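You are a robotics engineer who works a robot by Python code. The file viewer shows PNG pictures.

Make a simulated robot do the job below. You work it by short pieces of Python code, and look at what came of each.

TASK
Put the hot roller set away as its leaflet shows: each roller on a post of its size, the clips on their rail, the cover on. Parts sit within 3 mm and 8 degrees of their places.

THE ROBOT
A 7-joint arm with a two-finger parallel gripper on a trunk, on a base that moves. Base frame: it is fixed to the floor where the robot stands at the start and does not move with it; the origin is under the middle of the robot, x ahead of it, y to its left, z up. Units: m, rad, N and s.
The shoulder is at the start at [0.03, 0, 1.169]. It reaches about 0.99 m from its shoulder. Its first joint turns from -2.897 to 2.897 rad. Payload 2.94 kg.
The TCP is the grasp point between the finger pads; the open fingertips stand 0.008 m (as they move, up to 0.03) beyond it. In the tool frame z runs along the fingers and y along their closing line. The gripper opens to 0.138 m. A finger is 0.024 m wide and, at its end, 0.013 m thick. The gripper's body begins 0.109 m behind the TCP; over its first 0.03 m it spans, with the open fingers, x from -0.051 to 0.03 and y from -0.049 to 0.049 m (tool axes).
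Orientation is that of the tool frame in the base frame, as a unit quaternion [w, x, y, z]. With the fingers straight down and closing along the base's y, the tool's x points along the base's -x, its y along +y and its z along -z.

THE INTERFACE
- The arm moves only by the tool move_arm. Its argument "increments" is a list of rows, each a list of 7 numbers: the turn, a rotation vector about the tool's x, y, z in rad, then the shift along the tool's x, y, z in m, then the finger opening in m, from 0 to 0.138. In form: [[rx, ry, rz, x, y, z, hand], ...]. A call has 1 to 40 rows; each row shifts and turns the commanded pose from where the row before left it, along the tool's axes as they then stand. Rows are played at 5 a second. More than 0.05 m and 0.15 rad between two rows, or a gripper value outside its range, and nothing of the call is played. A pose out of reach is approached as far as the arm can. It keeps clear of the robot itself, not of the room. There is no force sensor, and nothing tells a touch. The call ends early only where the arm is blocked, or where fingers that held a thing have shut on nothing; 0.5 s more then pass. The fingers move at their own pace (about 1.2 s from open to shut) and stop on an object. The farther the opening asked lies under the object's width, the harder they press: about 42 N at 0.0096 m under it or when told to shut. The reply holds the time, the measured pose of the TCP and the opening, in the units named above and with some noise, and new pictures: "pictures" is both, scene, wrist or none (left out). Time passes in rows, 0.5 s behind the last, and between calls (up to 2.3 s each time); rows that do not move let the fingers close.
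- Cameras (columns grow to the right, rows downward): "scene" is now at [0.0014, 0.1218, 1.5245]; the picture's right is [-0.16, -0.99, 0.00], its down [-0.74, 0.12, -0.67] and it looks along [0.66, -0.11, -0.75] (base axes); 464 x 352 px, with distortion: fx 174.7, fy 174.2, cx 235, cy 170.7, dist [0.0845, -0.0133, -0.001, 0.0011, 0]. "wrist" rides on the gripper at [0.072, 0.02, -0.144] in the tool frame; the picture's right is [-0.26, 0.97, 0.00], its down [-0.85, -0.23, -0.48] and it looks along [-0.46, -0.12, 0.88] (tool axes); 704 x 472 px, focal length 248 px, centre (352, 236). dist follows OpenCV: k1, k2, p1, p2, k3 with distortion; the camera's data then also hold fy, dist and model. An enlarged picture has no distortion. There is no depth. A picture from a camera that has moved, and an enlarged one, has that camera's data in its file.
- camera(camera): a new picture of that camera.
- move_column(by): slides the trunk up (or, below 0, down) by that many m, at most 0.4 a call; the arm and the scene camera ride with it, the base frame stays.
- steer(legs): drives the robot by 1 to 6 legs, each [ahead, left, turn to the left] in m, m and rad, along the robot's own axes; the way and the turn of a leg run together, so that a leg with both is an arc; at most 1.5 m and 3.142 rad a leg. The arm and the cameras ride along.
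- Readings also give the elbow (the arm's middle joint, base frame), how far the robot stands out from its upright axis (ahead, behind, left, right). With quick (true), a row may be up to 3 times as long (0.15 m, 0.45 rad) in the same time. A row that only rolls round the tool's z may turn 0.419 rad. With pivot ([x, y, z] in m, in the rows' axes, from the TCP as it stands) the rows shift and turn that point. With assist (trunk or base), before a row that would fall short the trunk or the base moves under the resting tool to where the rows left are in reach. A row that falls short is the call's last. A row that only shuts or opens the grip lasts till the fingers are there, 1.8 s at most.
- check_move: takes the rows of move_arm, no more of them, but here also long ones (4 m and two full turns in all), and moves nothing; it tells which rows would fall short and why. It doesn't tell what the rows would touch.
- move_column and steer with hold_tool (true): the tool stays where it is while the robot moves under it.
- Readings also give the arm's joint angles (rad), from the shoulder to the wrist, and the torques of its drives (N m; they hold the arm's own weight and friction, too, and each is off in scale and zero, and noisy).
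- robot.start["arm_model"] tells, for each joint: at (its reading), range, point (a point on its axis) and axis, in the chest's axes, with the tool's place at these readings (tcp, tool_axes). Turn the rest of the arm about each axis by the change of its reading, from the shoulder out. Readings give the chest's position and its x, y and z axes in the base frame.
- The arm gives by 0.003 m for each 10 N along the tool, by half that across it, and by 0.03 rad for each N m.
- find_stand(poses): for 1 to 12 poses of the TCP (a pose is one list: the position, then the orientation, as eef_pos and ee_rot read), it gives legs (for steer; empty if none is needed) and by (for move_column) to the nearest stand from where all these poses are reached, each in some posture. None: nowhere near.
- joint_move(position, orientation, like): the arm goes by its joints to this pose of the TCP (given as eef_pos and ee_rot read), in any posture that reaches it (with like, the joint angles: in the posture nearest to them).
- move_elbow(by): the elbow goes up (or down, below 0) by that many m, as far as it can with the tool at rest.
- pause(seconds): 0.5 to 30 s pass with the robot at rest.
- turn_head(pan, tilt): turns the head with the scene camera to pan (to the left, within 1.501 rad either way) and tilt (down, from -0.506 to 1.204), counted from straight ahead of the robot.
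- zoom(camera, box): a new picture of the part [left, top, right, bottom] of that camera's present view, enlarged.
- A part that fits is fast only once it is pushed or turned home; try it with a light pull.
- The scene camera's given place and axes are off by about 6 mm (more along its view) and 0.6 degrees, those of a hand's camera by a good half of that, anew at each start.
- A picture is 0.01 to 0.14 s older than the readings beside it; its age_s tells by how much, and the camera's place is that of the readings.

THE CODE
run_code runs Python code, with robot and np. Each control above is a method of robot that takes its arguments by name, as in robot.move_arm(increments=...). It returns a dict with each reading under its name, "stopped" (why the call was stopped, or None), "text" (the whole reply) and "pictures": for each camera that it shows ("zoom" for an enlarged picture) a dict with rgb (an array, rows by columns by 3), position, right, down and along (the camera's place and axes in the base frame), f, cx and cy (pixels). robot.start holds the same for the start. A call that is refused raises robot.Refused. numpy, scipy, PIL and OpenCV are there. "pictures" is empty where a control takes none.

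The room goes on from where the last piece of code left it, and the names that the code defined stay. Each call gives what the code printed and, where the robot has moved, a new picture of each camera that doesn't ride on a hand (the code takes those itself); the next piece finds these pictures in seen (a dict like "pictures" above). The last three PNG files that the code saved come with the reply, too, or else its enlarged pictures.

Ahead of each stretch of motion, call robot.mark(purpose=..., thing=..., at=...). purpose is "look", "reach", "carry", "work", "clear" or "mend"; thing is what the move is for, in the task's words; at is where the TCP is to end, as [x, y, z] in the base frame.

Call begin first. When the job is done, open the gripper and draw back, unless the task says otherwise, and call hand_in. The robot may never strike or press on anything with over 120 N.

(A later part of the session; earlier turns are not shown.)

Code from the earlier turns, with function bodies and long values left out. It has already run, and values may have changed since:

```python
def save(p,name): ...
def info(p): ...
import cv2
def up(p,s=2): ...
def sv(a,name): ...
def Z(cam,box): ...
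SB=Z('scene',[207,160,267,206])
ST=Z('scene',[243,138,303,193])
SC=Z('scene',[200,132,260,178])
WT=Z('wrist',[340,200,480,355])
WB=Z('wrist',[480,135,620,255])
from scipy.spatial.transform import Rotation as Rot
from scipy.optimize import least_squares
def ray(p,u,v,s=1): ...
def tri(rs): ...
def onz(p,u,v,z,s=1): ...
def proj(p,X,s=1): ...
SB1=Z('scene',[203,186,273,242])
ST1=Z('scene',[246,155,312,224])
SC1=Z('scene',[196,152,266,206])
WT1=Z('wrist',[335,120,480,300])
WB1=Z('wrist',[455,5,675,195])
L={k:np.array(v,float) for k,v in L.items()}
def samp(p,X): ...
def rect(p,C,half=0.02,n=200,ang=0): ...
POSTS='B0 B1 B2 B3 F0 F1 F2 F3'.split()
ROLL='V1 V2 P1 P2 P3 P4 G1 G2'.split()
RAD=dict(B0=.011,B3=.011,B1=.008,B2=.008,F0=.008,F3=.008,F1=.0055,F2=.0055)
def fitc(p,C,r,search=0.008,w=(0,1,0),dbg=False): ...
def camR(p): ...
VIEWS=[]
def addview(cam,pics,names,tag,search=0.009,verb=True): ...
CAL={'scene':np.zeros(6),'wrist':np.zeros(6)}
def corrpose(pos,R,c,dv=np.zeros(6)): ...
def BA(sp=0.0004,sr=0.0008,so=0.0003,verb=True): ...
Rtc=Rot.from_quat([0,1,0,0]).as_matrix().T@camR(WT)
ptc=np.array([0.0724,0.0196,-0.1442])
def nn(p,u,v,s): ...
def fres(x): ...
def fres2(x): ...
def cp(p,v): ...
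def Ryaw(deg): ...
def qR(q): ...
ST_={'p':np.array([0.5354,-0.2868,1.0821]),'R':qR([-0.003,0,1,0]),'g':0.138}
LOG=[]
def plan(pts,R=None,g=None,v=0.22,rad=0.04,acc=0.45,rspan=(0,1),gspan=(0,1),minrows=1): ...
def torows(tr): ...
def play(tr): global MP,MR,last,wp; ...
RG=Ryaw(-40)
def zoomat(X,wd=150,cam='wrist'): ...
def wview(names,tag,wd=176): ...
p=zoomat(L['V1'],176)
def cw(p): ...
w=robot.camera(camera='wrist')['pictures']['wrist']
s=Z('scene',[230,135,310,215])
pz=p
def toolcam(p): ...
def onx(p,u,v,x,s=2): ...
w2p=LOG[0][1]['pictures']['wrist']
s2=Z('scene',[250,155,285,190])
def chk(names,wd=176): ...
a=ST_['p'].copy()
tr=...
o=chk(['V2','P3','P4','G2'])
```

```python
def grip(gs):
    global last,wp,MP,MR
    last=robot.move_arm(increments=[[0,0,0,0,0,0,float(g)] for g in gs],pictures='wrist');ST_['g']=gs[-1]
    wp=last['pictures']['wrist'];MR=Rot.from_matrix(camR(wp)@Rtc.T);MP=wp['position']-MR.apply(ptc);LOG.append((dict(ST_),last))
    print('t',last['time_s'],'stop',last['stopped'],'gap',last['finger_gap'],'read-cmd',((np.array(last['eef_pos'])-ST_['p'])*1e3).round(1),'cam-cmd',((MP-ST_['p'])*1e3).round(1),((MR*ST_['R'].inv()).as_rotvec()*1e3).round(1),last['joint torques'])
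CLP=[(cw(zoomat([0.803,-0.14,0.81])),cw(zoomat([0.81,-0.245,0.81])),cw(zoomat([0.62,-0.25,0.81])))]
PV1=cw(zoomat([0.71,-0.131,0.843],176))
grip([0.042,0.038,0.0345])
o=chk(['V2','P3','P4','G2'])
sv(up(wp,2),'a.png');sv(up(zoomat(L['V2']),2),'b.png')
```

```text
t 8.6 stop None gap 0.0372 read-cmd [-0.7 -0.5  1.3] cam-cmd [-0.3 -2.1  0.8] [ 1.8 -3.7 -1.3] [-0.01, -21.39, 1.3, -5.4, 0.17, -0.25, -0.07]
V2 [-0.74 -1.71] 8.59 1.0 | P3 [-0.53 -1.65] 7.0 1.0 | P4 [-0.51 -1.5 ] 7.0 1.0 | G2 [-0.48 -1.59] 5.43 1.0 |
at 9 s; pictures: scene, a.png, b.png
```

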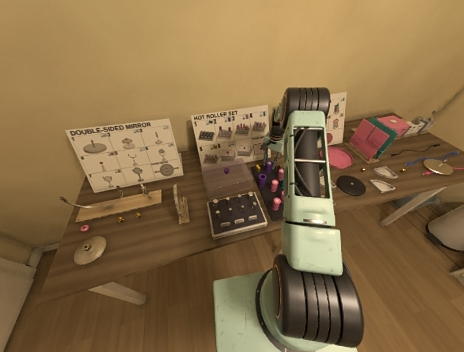

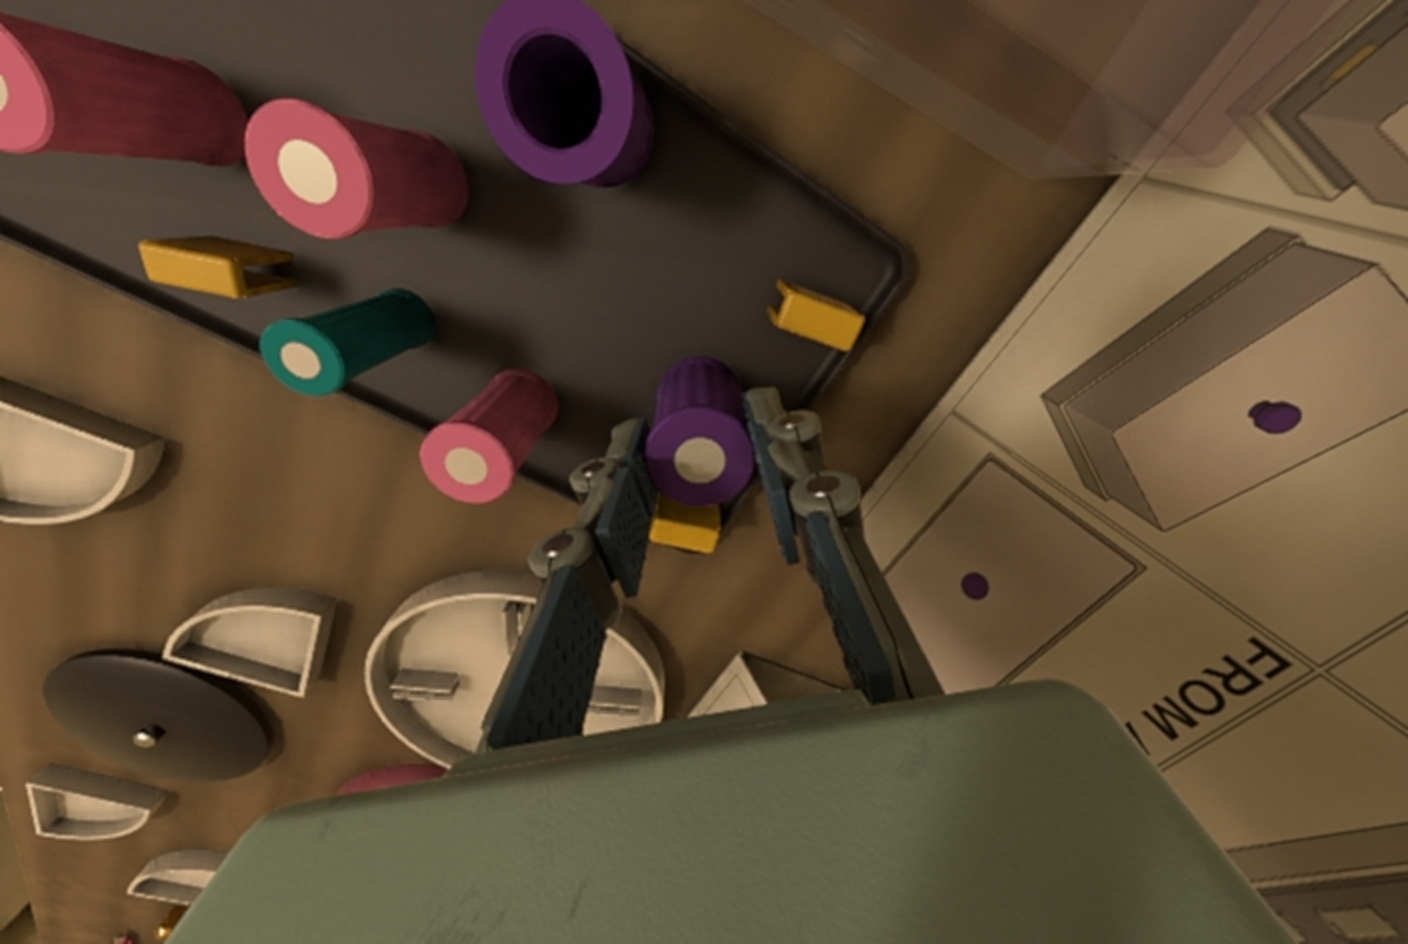

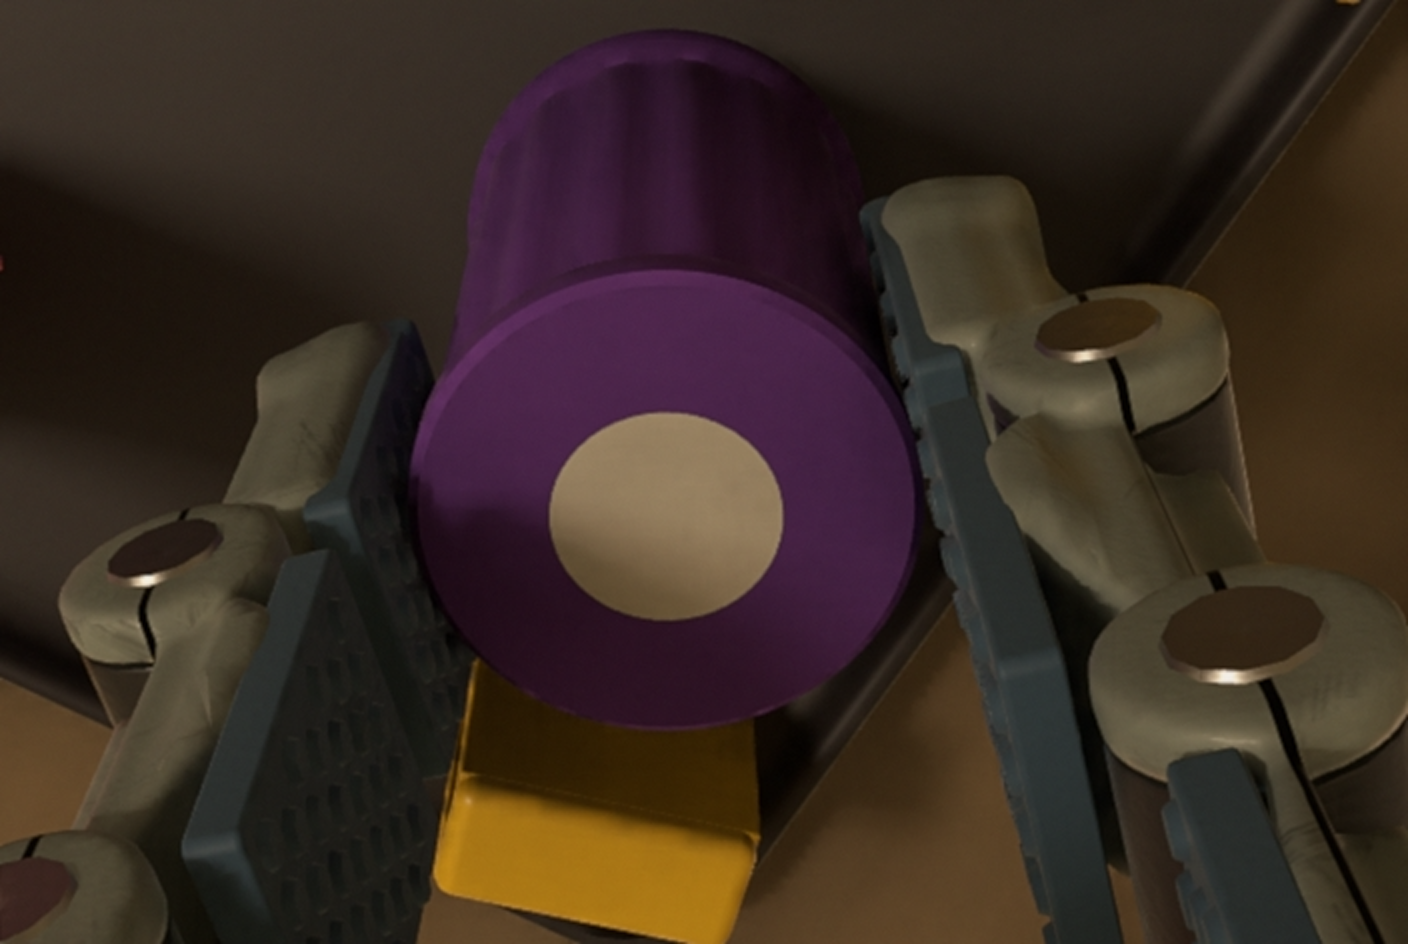

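```python
HB=[272,165,432,272]
REF=Z('wrist',HB)
def cs(p):return cp(p,dict(cam='scene'))
SL=cs(Z('scene',[60,150,230,290]))
im=rect(SL,[0.65,0.35,0.778],0.35,1000)
for x in np.arange(0.3,1.01,0.1):
    v=int((1.0-x)/0.7*1000);cv2.line(im,(0,v),(999,v),(0,255,255),1);cv2.putText(im,'%.1f'%x,(2,v-2),0,0.5,(255,255,255))
for y in np.arange(0,0.71,0.1):
    u=int((0.7-y)/0.7*1000);cv2.line(im,(u,0),(u,999),(0,255,255),1);cv2.putText(im,'%.1f'%y,(u+2,990),0,0.5,(255,255,255))
sv(im,'a.png')
f=fitc(PV1,[0.71,-0.131,0.843],0.019,w=(1,0,1));print(f['C'],f['r'],f['inl'])
sv(up(PV1,2),'b.png')
```

```text
[ 0.7114 -0.1333  0.843 ] 0.019071998976519577 0.8194444444444444
at 9 s; pictures: a.png, b.png
```

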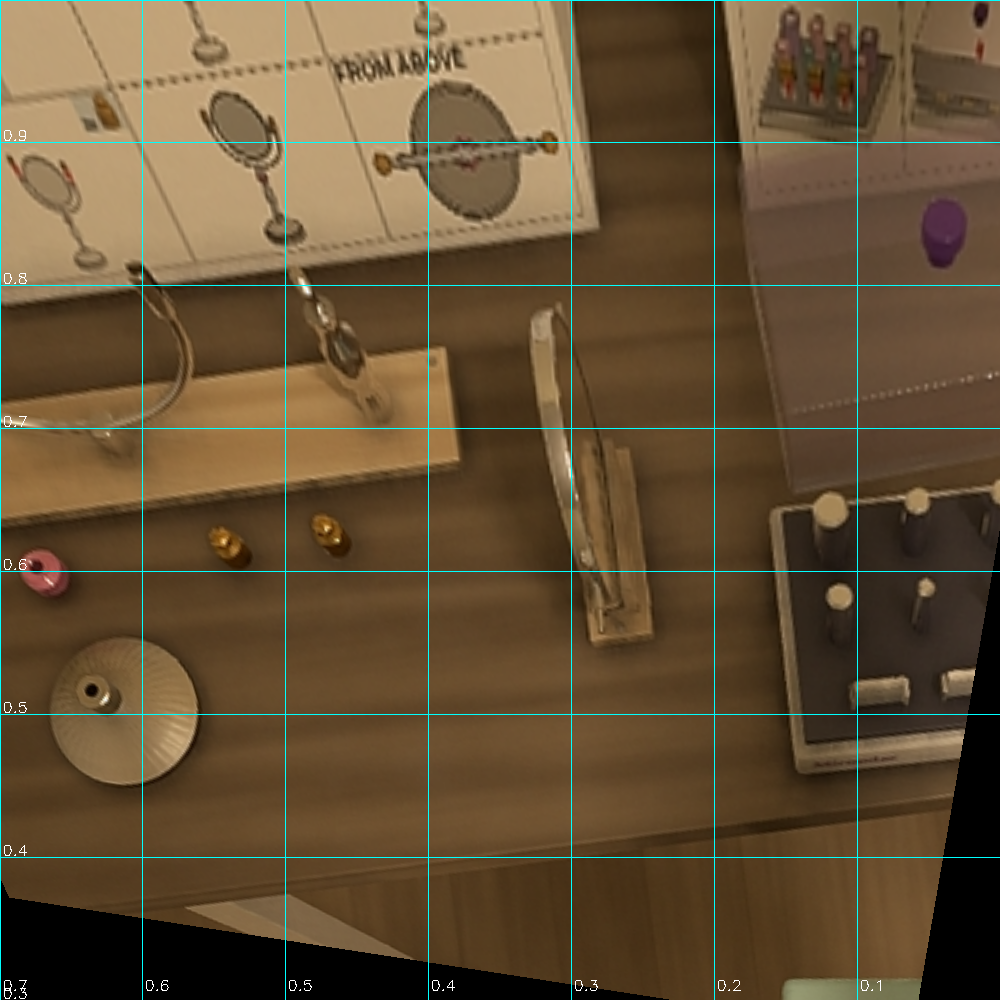

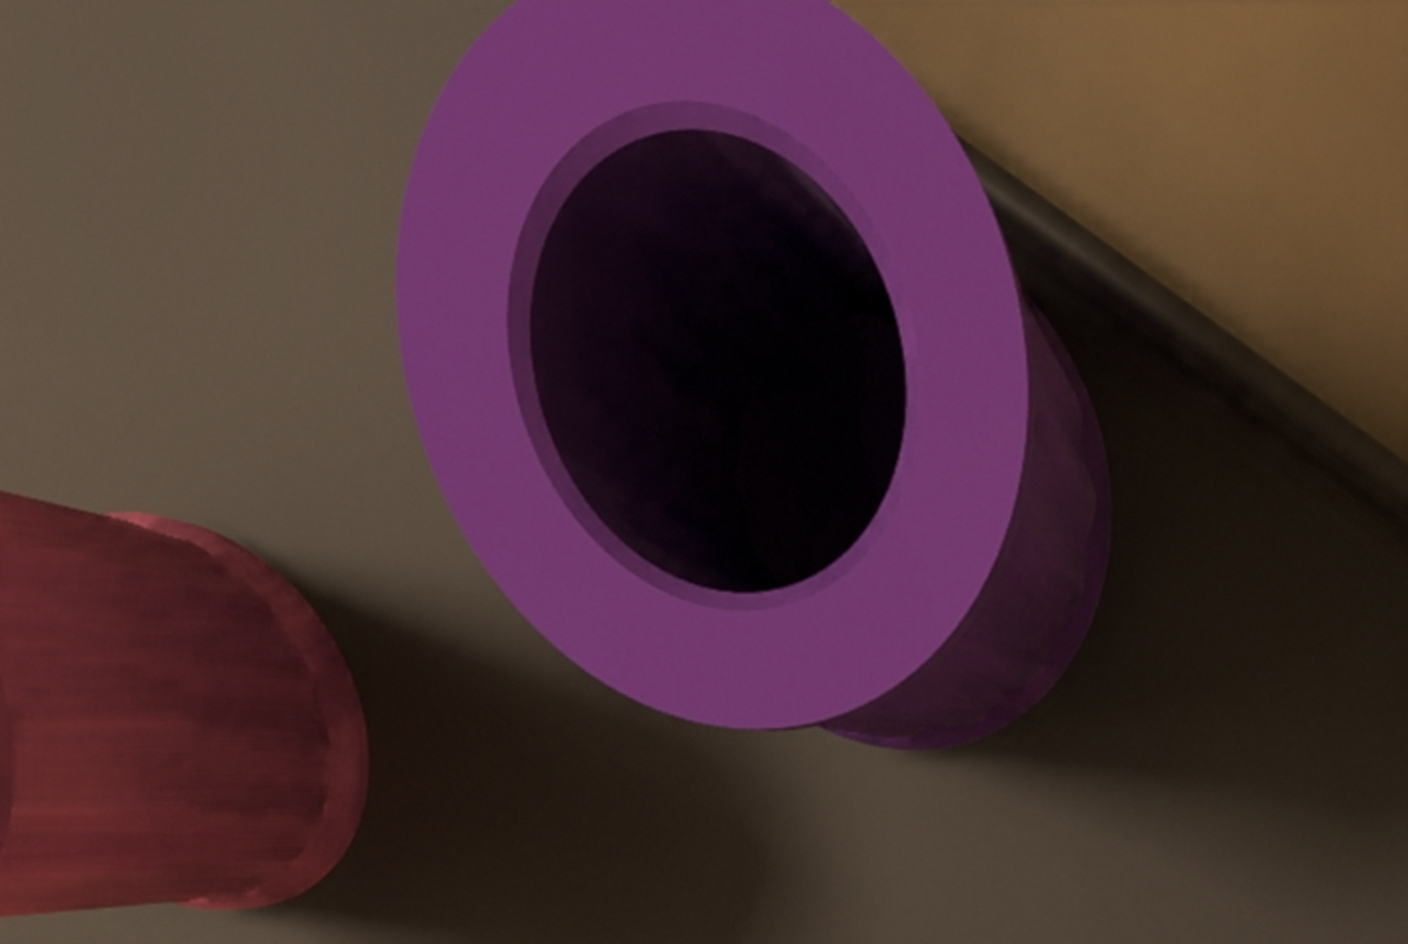

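```python
robot.mark(purpose='carry',thing='large purple roller',at=[*map(float,L['B0'][:2]),0.884])
a=ST_['p'].copy();b=L['B0'][:2]
tr=plan([np.r_[a[:2],0.962],np.r_[b,0.962],np.r_[b,0.942]],v=[0.15,0.22,0.08],rad=[0.04,0.02])
play(tr)
H=Z('wrist',HB)
o=chk(POSTS)
sv(up(wp,2),'a.png');sv(np.hstack([REF['rgb'],H['rgb']]),'b.png')
sv(up(zoomat(L['B0']+[0,0,0.02],60,'scene'),2),'c.png')
```

```text
rows 15 t 12.0 stop None cmd [0.5888 0.1162 0.942 ] gap 0.0372
  read-cmd mm [-0.   0.7  1.4] cam-cmd [-1.3  1.6  0. ] rot mrad [-1.4 -3.8 -2.3] [-0.3 -2.3 -3.2] tq [0.84, -13.99, 1.82, -4.24, 0.26, -0.36, -0.14]
F0 [-1.26  0.5 ] 8.0 0.67 | F1 [-1.28  0.64] 5.49 0.67 | F2 [-1.32  0.82] 5.47 0.79 | F3 [-1.26  0.78] 8.06 0.86 |
at 12 s; pictures: scene, a.png, b.png, c.png
```

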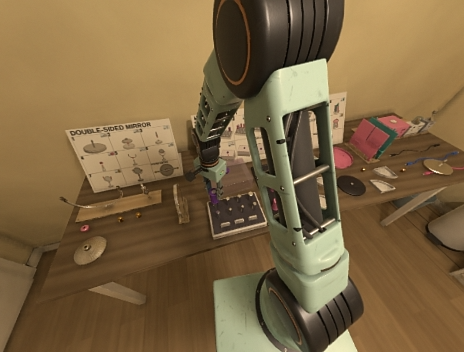

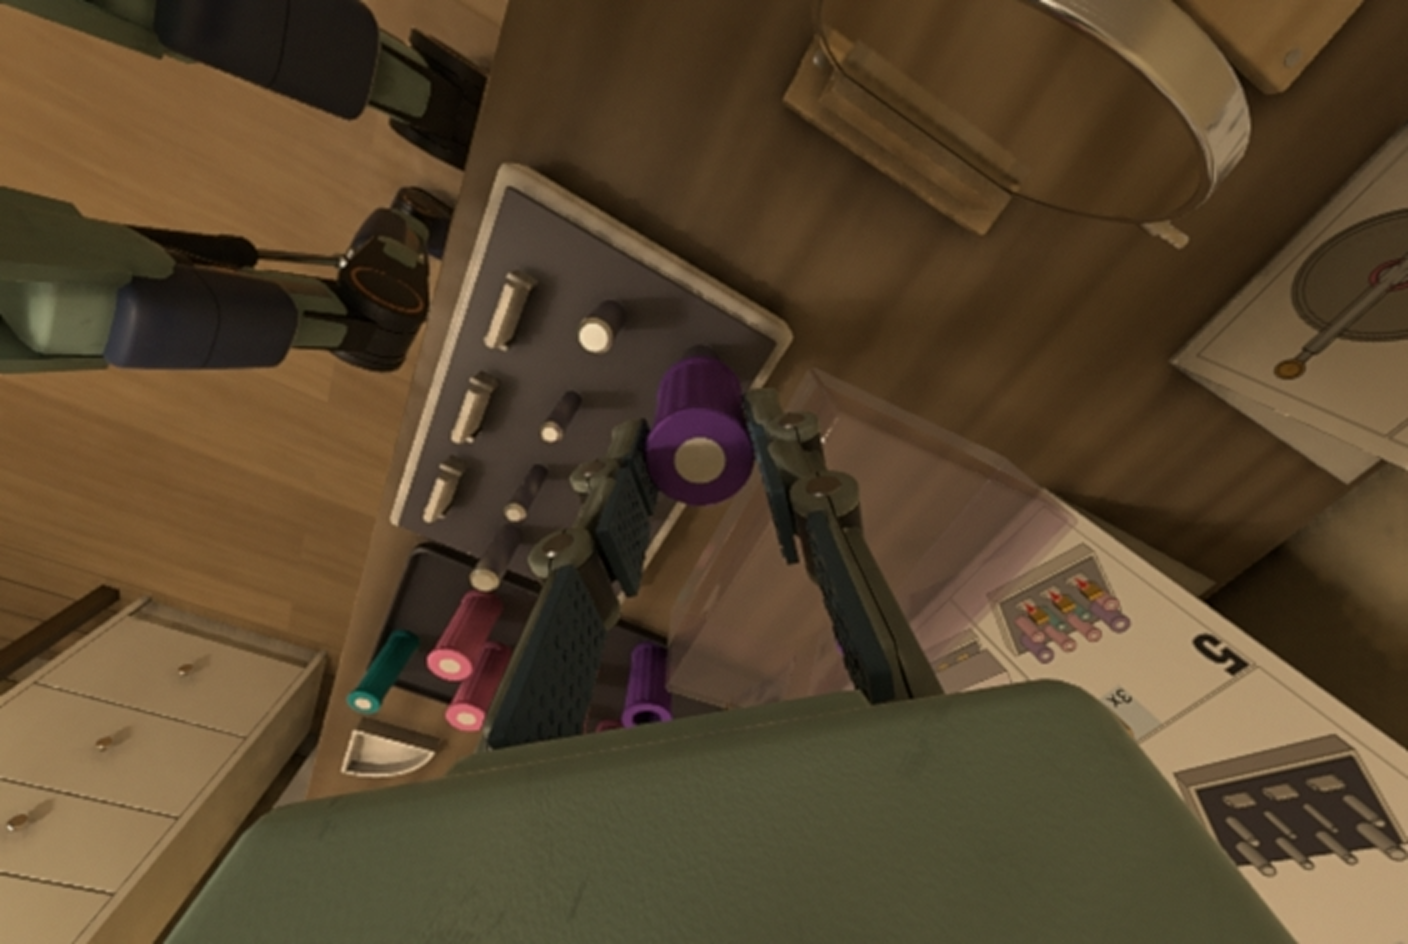

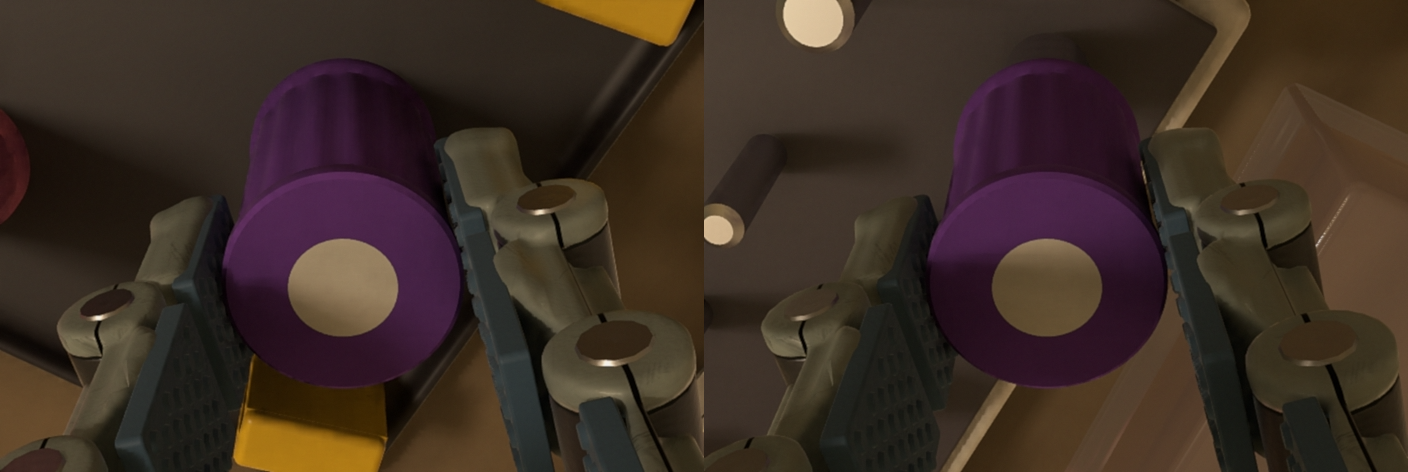

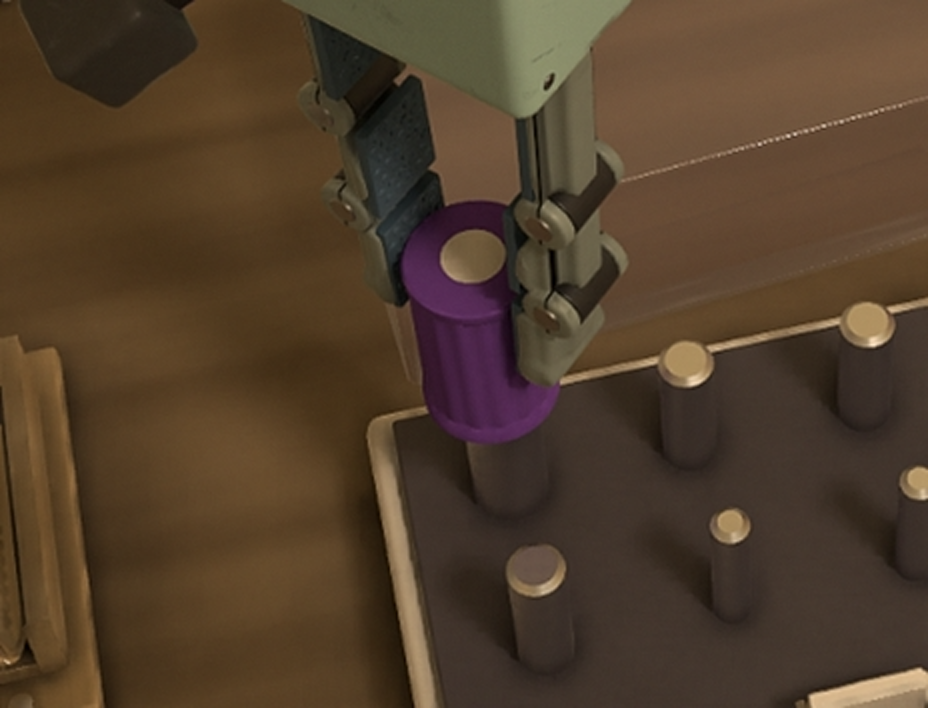

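```python
def loc(o):
    pos=np.array(wp['position']);R=camR(wp)
    def res(d):
        P,Rc=corrpose(pos,R,CAL['wrist'],d);q=(np.array([L[k] for k in o])-P)@Rc
        sg=np.hypot(0.0002,0.00012/q[:,2:])
        return np.r_[((q[:,:2]/q[:,2:]-np.array([b['n'] for b in o.values()]))/sg).ravel(),d/np.array([.001]*3+[.0015]*3)]
    f=least_squares(res,np.zeros(6),x_scale=1e-3,loss='soft_l1',f_scale=2)
    P,Rc=corrpose(pos,R,CAL['wrist'],f.x);Pt,Rt=corrpose(ptc,Rtc,CAL['wrist'])
    Rh=Rc@Rt.T;Ph=P-Rh@Pt
    print('  loc dv',(f.x*1e3).round(2),'rms %.2f'%np.sqrt((f.fun[:-6]**2).mean()),'hand-cmd',((Ph-ST_['p'])*1e3).round(2),((Rot.from_matrix(Rh)*ST_['R'].inv()).as_rotvec()*1e3).round(1))
    return f.x,Ph,Rot.from_matrix(Rh)
DOT={'V':0.00855,'P':0.00696,'G':0.00541}
def helddot(kind,dv,Ph,H,dz=-0.005):
    p=cp(H,dict(cam='wrist',dv=dv));C=Ph+[0,0,dz]
    f=fitc(p,C,DOT[kind]);C=p['position']+(f['C']-p['position'])*DOT[kind]/f['r']
    print('  dot',C,'inl',round(f['inl'],2),'dot-hand',((C-Ph)*1e3).round(2));return C
dv,Ph,Rh=loc(o);C=helddot('V',dv,Ph,H);print((L['B0']-C)*1e3)
def circ(im,p,C,r,s,col=(0,255,0),ax=(0,0,1)):
    ax=np.array(ax,float);e1=np.cross(ax,[0.3,0.9,0.1]);e1/=np.linalg.norm(e1);e2=np.cross(ax,e1)
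    for t in np.linspace(0,2*np.pi,48,endpoint=False):
        u,v=proj(p,C+r*(np.cos(t)*e1+np.sin(t)*e2),s);cv2.circle(im,(int(u),int(v)),1,col,-1)
pH=cp(H,dict(cam='wrist',dv=dv));im=up(H,2)
circ(im,pH,C-[0,0,0.002],0.019,2);circ(im,pH,C-[0,0,0.062],0.019,2);circ(im,pH,np.r_[L['B0'][:2],0.817],0.011,2,(255,255,0));circ(im,pH,np.r_[L['F1'][:2],0.817],0.0055,2,(255,255,0))
sv(im,'a.png')
RAILV=[cp(zoomat([0.495,0.05,0.83],176),dict(cam='wrist',dv=dv))];sv(up(RAILV[0],2),'b.png')
```

```text
loc dv [ 1.15 -0.36  0.39 -0.19 -0.5   0.07] rms 0.27 hand-cmd [-0.07  1.25  0.44] [-0.5 -2.8 -3.2]
  dot [0.5881 0.1181 0.9375] inl 1.0 dot-hand [-0.67  0.65 -4.92]
[  0.7425  -1.9011 -74.6147]
at 12 s; pictures: a.png, b.png
```

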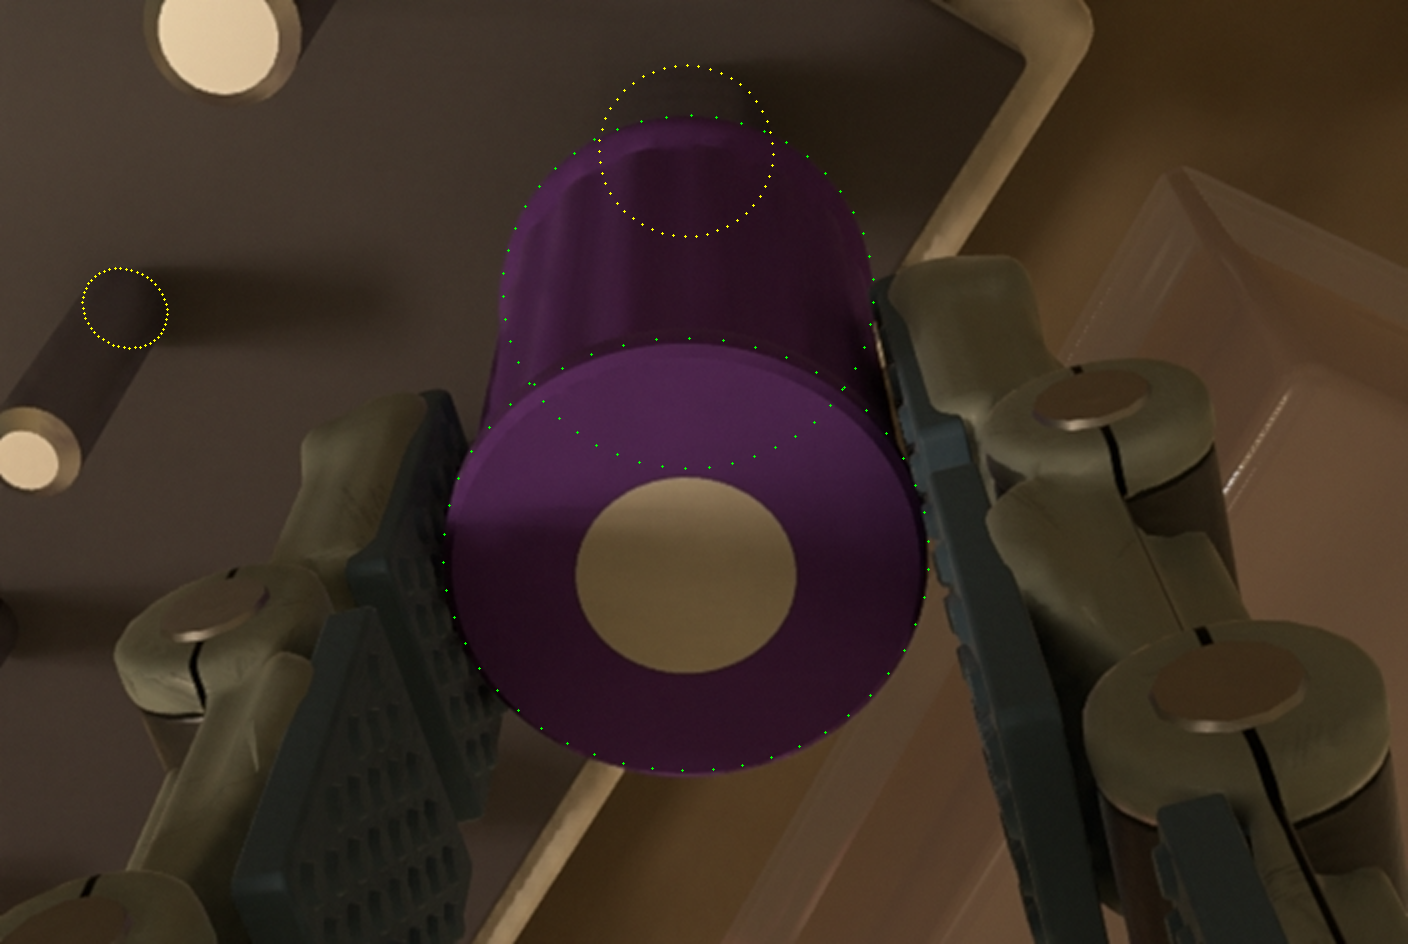

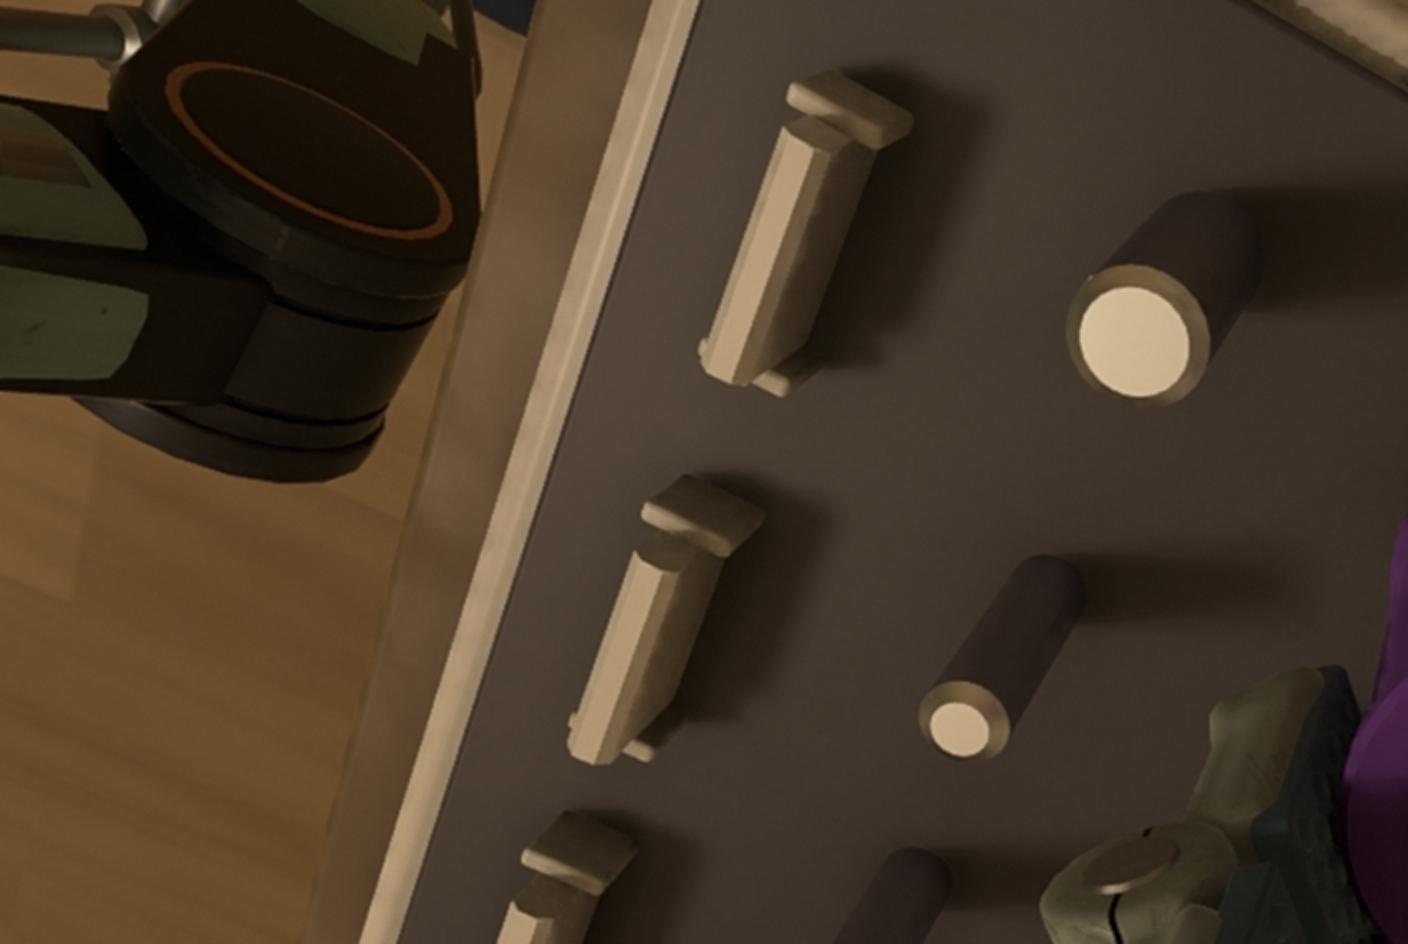

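```python
a=ST_['p']+[0.0006,-0.0017,0]
tr=plan([a-[0,0,0.005],a-[0,0,0.016],a-[0,0,0.0578]],v=[0.025,0.03,0.06],rad=0.002)
play(tr)
H=Z('wrist',HB);o=chk(POSTS[1:]);dv,Ph,Rh=loc(o);C=helddot('V',dv,Ph,H);print((L['B0']-C)*1e3)
sv(np.hstack([REF['rgb'],H['rgb']]),'b.png');sv(up(zoomat(L['B0'],60,'scene'),2),'c.png')
```

```text
rows 7 t 13.7 stop None cmd [0.5894 0.1145 0.8842] gap 0.0372
  read-cmd mm [-0.1  0.7  0.9] cam-cmd [-0.3 -0.1  0.4] rot mrad [ 0.5 -4.4 -2.3] [ 2.5 -3.7 -0.6] tq [2.01, -13.9, 0.35, -2.2, -0.09, -0.19, -0.07]
F0 [-0.47 -0.88] 7.98 0.61 | F1 [-0.34 -0.55] 5.38 0.78 | F2 [-0.25 -0.6 ] 5.56 0.88 | F3 [-0.09 -0.42] 8.07 0.78 | 
  loc dv [ 0.51  0.91  0.34 -0.01 -0.21 -1.72] rms 0.48 hand-cmd [0.09 0.78 0.76] [ 2.5 -3.9 -2.3]
  dot [0.5888 0.116  0.8802] inl 1.0 dot-hand [-0.66  0.73 -4.72]
[ -0.0287   0.1934 -17.3371]
at 14 s; pictures: scene, b.png, c.png
```

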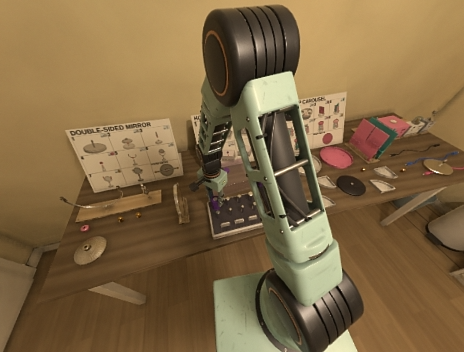

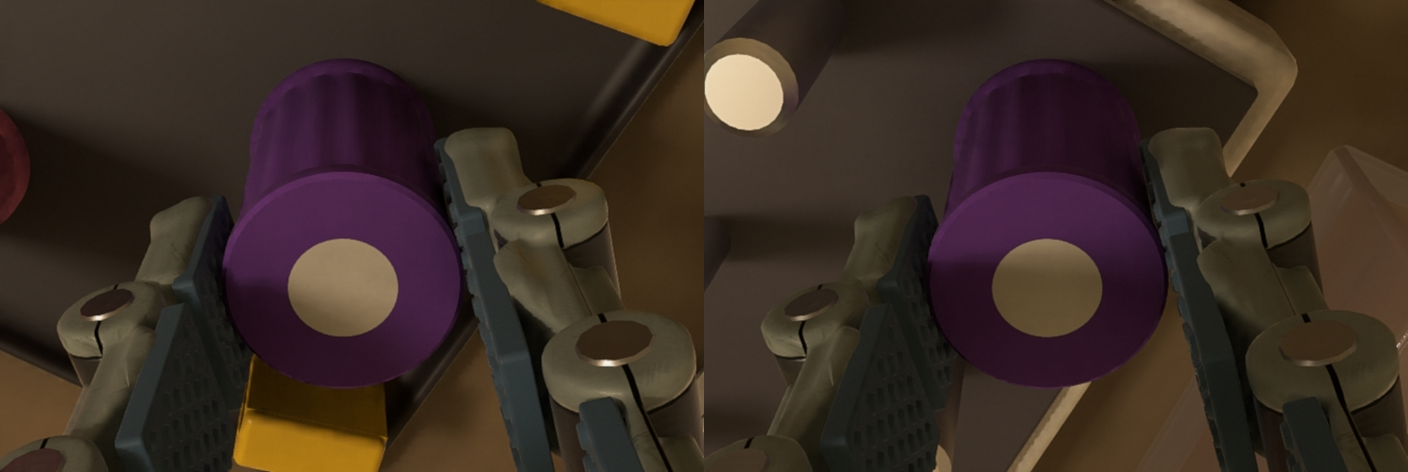

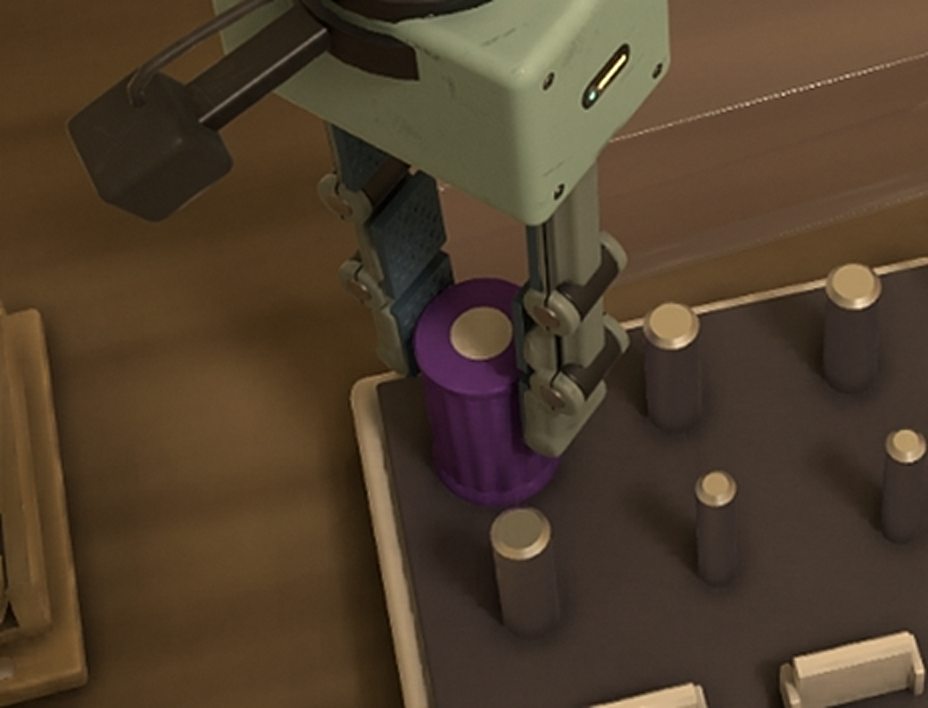

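```python
AM=robot.start['arm_model'];AP=np.array(AM['point']);AA=np.array(AM['axis']);AT=np.array(AM['at']);RNG=np.array(AM['range']);CH=np.array(last['chest position'])
def fk(q):
    R=np.eye(3);t=np.zeros(3);pts=[]
    for i in range(7):
        pts.append(R@AP[i]+t+CH);Ri=Rot.from_rotvec(AA[i]/np.linalg.norm(AA[i])*(q[i]-AT[i])).as_matrix();t=R@(AP[i]-Ri@AP[i])+t;R=R@Ri
    return R@np.array(AM['tcp'])+t+CH,R@np.array(AM['tool_axes']).T,np.array(pts)
print(fk(last['joint angles'])[0],last['eef_pos'])
def boxpts(x,y,z,st=0.008):
    G=np.stack(np.meshgrid(*[np.linspace(a,b,max(2,int(abs(b-a)/st)+1)) for a,b in (x,y,z)],indexing='ij'),-1)
    m=np.ones(G.shape[:3],bool);m[1:-1,1:-1,1:-1]=False;return G[m]
def handpts(g):
    P=[];h=g/2
    for s in (1,-1):
        F=[boxpts((-.012,.012),(h,h+.014),(-.003,.029),.006),boxpts((-.012,.012),(h,h+.02),(-.046,-.003))]
        for cy,cz,r in ((h+.0135,-.007,.0105),(h+.0145,-.046,.011),((h+.05)/2,-.078,.011)):
            F.append(np.array([[x,cy+r*np.cos(t),cz+r*np.sin(t)] for x in (-.014,0,.014) for t in np.linspace(0,6.28,10)]))
        P.append(np.vstack(F)*[1,s,1])
    P.append(boxpts((-.051,.03),(-.049,.049),(-.175,-.109),.012));P.append(boxpts((.06,.105),(0,.045),(-.18,-.135),.014))
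    P.append(np.array([[.045*np.cos(t),.045*np.sin(t),z] for z in np.linspace(-.32,-.175,6) for t in np.linspace(0,6.28,12)]))
    return np.vstack(P)
def dcyl(P,c,r,top):
    a=np.hypot(P[:,0]-c[0],P[:,1]-c[1])-r;b=P[:,2]-top;return (np.hypot(a.clip(0),b.clip(0))+np.minimum(np.maximum(a,b),0)).min()
def dbox(P,c,hx,hy,ang,top):
    t=np.radians(ang);d=P[:,:2]-c[:2];q=np.stack([abs(d@[np.cos(t),np.sin(t)])-hx,abs(d@[-np.sin(t),np.cos(t)])-hy,P[:,2]-top],1)
    return (np.linalg.norm(q.clip(0),axis=1)+np.minimum(q.max(1),0)).min()
RR={'V':.019,'P':.0155,'G':.012}
OBS={k:(dcyl,L[k].copy(),RR[k[0]],.8435) for k in ROLL[2:]}
OBS.update({k:(dcyl,L[k].copy(),RAD[k],.865) for k in POSTS});OBS['B0']=(dcyl,L['B0'].copy(),.019,.88)
OBS.update(cover=(dbox,np.array([.746,.044]),.08,.115,10,.860),knob=(dcyl,[.746,.044],.014,.888),base=(dbox,np.array([.552,.031]),.083,.118,5.8,.817),
 cA=(dbox,np.array([.808,-.136]),.016,.007,14,.811),cB=(dbox,np.array([.82,-.243]),.016,.007,14,.811),cC=(dbox,np.array([.616,-.249]),.016,.007,14,.811),
 dish=(dcyl,[.812,-.413],.085,.803),quart=(dbox,np.array([.62,-.385]),.08,.045,5,.80),leaf=(dbox,np.array([.98,-.03]),.1,.22,6,1.05),mirror=(dbox,np.array([.62,.272]),.085,.025,6,.94))
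def clear(p,R,hp,skip=()):
    P=R.apply(hp)+p;d={k:o[0](P,*o[1:]) for k,o in OBS.items() if k not in skip};k=min(d,key=d.get);return round(float(d[k]),4),k
def Rt(psi,tilt):return Ryaw(psi)*Rot.from_euler('y',tilt,degrees=True)
print('tilt+45: tool x',Rt(0,45).apply([1,0,0]),'z',Rt(0,45).apply([0,0,1]))
GP=np.array([0,0,0.021]);hp=handpts(0.05)
resu=[]
for x in np.arange(0.70,0.80,0.015):
  for y in np.arange(-0.21,-0.135,0.015):
    for psi in range(-180,180,15):
      G=np.array([x,y,0.80])
      for a in (35,45,55):
        c1=clear(G-Rt(psi,a).apply(GP),Rt(psi,a),hp)
        if c1[0]<0.006:continue
        c2=clear(G-Rt(psi,a-90).apply(GP),Rt(psi,a-90),hp);c3=clear(G-Rt(psi,0).apply(GP),Rt(psi,0),hp)
        resu.append((min(c1[0],c2[0],c3[0]),round(x,3),round(y,3),psi,a,c1,c2,c3))
resu.sort(reverse=True)
for r_ in resu[:20]:print(r_)
G=np.array([0.712,-0.132,0.822])
for t in (45,-45):print(t,[(psi,)+clear(G-Rt(psi,t).apply(GP),Rt(psi,t),hp) for psi in range(-180,180,15)])
```

```text
[0.588  0.1148 0.8836] [0.5893, 0.1152, 0.8851]
tilt+45: tool x [-0.7071  0.      0.7071] z [-0.7071  0.     -0.7071]
(0.0071, np.float64(0.79), np.float64(-0.195), -60, 55, (0.0072, 'P4'), (0.0071, 'cA'), (0.0072, 'P4'))
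(0.0025, np.float64(0.745), np.float64(-0.15), 90, 35, (0.0064, 'cA'), (0.0025, 'P4'), (0.0078, 'cA'))
(0.002, np.float64(0.76), np.float64(-0.18), 75, 35, (0.014, 'cA'), (0.002, 'P4'), (0.0263, 'P3'))
(0.0005, np.float64(0.79), np.float64(-0.195), 120, 35, (0.0071, 'cA'), (0.0005, 'dish'), (0.0072, 'P4'))
(0.0005, np.float64(0.79), np.float64(-0.195), 105, 35, (0.0163, 'P4'), (0.0005, 'dish'), (0.0088, 'P4'))
(-0.0004, np.float64(0.73), np.float64(-0.15), 105, 35, (0.009, 'cover'), (-0.0004, 'P4'), (0.0049, 'P3'))
(-0.0008, np.float64(0.745), np.float64(-0.18), 90, 35, (0.007, 'cA'), (-0.0008, 'P4'), (0.0134, 'P3'))
(-0.0008, np.float64(0.745), np.float64(-0.21), 90, 35, (0.0078, 'P4'), (-0.0008, 'P4'), (0.0094, 'G2'))
(-0.0008, np.float64(0.745), np.float64(-0.21), 75, 35, (0.0151, 'P4'), (-0.0008, 'G2'), (0.0167, 'P4'))
(-0.0009, np.float64(0.745), np.float64(-0.195), 90, 35, (0.0135, 'P3'), (-0.0009, 'P4'), (0.0133, 'P3'))
(-0.0016, np.float64(0.79), np.float64(-0.18), -60, 55, (0.0077, 'cA'), (-0.0016, 'cA'), (0.0091, 'cA'))
(-0.002, np.float64(0.76), np.float64(-0.18), 135, 35, (0.0072, 'P3'), (-0.002, 'P4'), (0.0024, 'P4'))
(-0.0022, np.float64(0.73), np.float64(-0.15), 90, 35, (0.0068, 'cover'), (-0.0022, 'G2'), (0.0085, 'P3'))
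(-0.0024, np.float64(0.79), np.float64(-0.21), 105, 35, (0.0075, 'P4'), (-0.0024, 'P4'), (-0.0023, 'P4'))
(-0.0025, np.float64(0.76), np.float64(-0.195), 75, 35, (0.0172, 'cover'), (-0.0025, 'P4'), (0.0218, 'cB'))
(-0.0034, np.float64(0.745), np.float64(-0.165), 75, 35, (0.0068, 'cA'), (-0.0034, 'G2'), (0.0166, 'P3'))
(-0.0044, np.float64(0.745), np.float64(-0.15), 105, 35, (0.0094, 'cA'), (-0.0044, 'P4'), (0.0094, 'cA'))
(-0.0066, np.float64(0.76), np.float64(-0.21), 75, 35, (0.0097, 'P4'), (-0.0066, 'P4'), (0.0113, 'cB'))
(-0.0066, np.float64(0.745), np.float64(-0.195), 75, 35, (0.0165, 'P3'), (-0.0066, 'G2'), (0.0138, 'P3'))
(-0.0075, np.float64(0.775), np.float64(-0.18), 75, 35, (0.0121, 'leaf'), (-0.0075, 'P4'), (0.0293, 'cA'))
45 [(-180, -0.0041, 'P3'), (-165, 0.0037, 'P3'), (-150, 0.0076, 'P3'), (-135, 0.0124, 'cover'), (-120, 0.0121, 'P3'), (-105, 0.006, 'P3'), (-90, -0.0009, 'P3'), (-75, -0.0048, 'P3'), (-60, 0.0002, 'P3'), (-45, 0.001, 'leaf'), (-30, -0.0282, 'leaf'), (-15, -0.0427, 'leaf'), (0, -0.0535, 'leaf'), (15, -0.0526, 'leaf'), (30, -0.0386, 'leaf'), (45, -0.0283, 'leaf'), (60, -0.0096, 'cover'), (75, -0.0065, 'cover'), (90, 0.0, 'cover'), (105, -0.0038, 'cover'), (120, -0.0082, 'cover'), (135, -0.0092, 'cover'), (150, -0.0101, 'cover'), (165, -0.0045, 'cover')]
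-45 [(-180, -0.0535, 'leaf'), (-165, -0.0519, 'leaf'), (-150, -0.04, 'leaf'), (-135, -0.0304, 'leaf'), (-120, -0.0096, 'cover'), (-105, -0.0065, 'cover'), (-90, -0.0095, 'knob'), (-75, -0.0038, 'cover'), (-60, -0.0082, 'cover'), (-45, -0.0092, 'cover'), (-30, -0.0101, 'cover'), (-15, -0.0045, 'cover'), (0, -0.0041, 'P3'), (15, 0.0037, 'P3'), (30, 0.0076, 'P3'), (45, 0.0124, 'cover'), (60, 0.0121, 'P3'), (75, 0.006, 'P3'), (90, -0.0009, 'P3'), (105, -0.0048, 'P3'), (120, 0.0002, 'P3'), (135, 0.0066, 'leaf'), (150, -0.021, 'leaf'), (165, -0.0433, 'leaf')]
at 14 s; pictures: none, as the robot has not moved
```

```python
s0,w0,s1,w1,w2=VIEWS[:5]
sb,st,sb1,st1,wb,wt,wb1,wt1=cp(SB,s0),cp(ST,s0),cp(SB1,s1),cp(ST1,s1),cp(WB,w0),cp(WT,w0),cp(WB1,w1),cp(WT1,w1)
sc0,sc1=cp(SC,s0),cp(SC1,s1);w2c=cp(LOG[0][1]['pictures']['wrist'],w2)
print('topFR',*tri([ray(sc0,1208,535,3),ray(wt,1114,617,2),ray(st1,310,370,3),ray(w2c,686,185,2)]))
print('topFL',*tri([ray(sc0,283,757,3),ray(wb1,1156,803,2),ray(sb1,125,97,3)]))
print('botFR',*tri([ray(sc0,1184,750,3),ray(wt,1026,481,2)]))
print('botFL',*tri([ray(sc0,306,970,3),ray(wb1,918,753,2),ray(sb1,155,268,3)]))
COV=[cp(zoomat([0.68,0.12,0.85],240),dict(cam='wrist',dv=dv))];sv(up(COV[0],2),'a.png');sv(up(SC1,3),'b.png')
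RAILV.append(cp(zoomat([0.495,0.03,0.83],220),dict(cam='wrist',dv=dv)))
def seq(poses):
    return robot.check_move(increments=torows([(p,R,0.05) for p,R in poses]))['text']
def PG(G,psi,t):return np.array(G)-Rt(psi,t).apply(GP),Rt(psi,t)
for psi in (45,50,55,60):
  for t in (-40,-45):print(psi,t,clear(*PG([0.712,-0.132,0.822],psi,t),hp))
for psi in (52,75,100):
  print(psi,[clear(*PG([0.722,-0.015,0.879],psi,t),hp,skip=['cover']) for t in (45,20,0,-45)])
for psi in (52,75,100):print(psi,clear(*PG(np.r_[L['B3'][:2],0.861],psi,45),hp,skip=['B3']))
print(seq([(ST_['p']+[0,0,.06],RG),PG([0.68,-0.17,0.89],52,-45),PG([0.712,-0.132,0.822],52,-45),PG([0.712,-0.132,0.92],52,-45),PG([0.722,-0.015,0.92],60,0),PG([0.722,-0.015,0.879],60,45),PG([0.722,-0.015,0.879],60,0),PG([0.722,-0.015,0.879],60,-45),PG([0.66,-0.03,0.93],52,0),PG(np.r_[L['B3'][:2],0.92],52,45),PG(np.r_[L['B3'][:2],0.861],52,45)]))
```

```text
topFR [ 0.698  -0.0804  0.8513] [0.001, 0.0004, 0.0013, 0.0001]
topFL [0.6548 0.1456 0.8543] [0.0003, 0.0001, 0.0003]
botFR [ 0.6996 -0.0809  0.7768] [0.0008, 0.0008]
botFL [0.6561 0.1462 0.7762] [0.0015, 0.0015, 0.0003]
45 -40 (0.0123, 'cover')
45 -45 (0.0124, 'cover')
50 -40 (0.0133, 'cover')
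50 -45 (0.0135, 'cover')
55 -40 (0.0148, 'cover')
55 -45 (0.0149, 'cover')
60 -40 (0.0159, 'P3')
60 -45 (0.0121, 'P3')
52 [(-0.0087, 'leaf'), (0.0288, 'knob'), (0.0358, 'knob'), (0.0337, 'knob')]
75 [(0.0204, 'knob'), (0.0338, 'knob'), (0.04, 'knob'), (0.038, 'knob')]
100 [(0.0083, 'knob'), (0.0207, 'knob'), (0.0278, 'knob'), (0.0258, 'knob')]
52 (0.0072, 'B2')
75 (0.0046, 'F3')
100 (0.007, 'F3')
every row is in reach
at 14 s; pictures: scene, a.png, b.png
```

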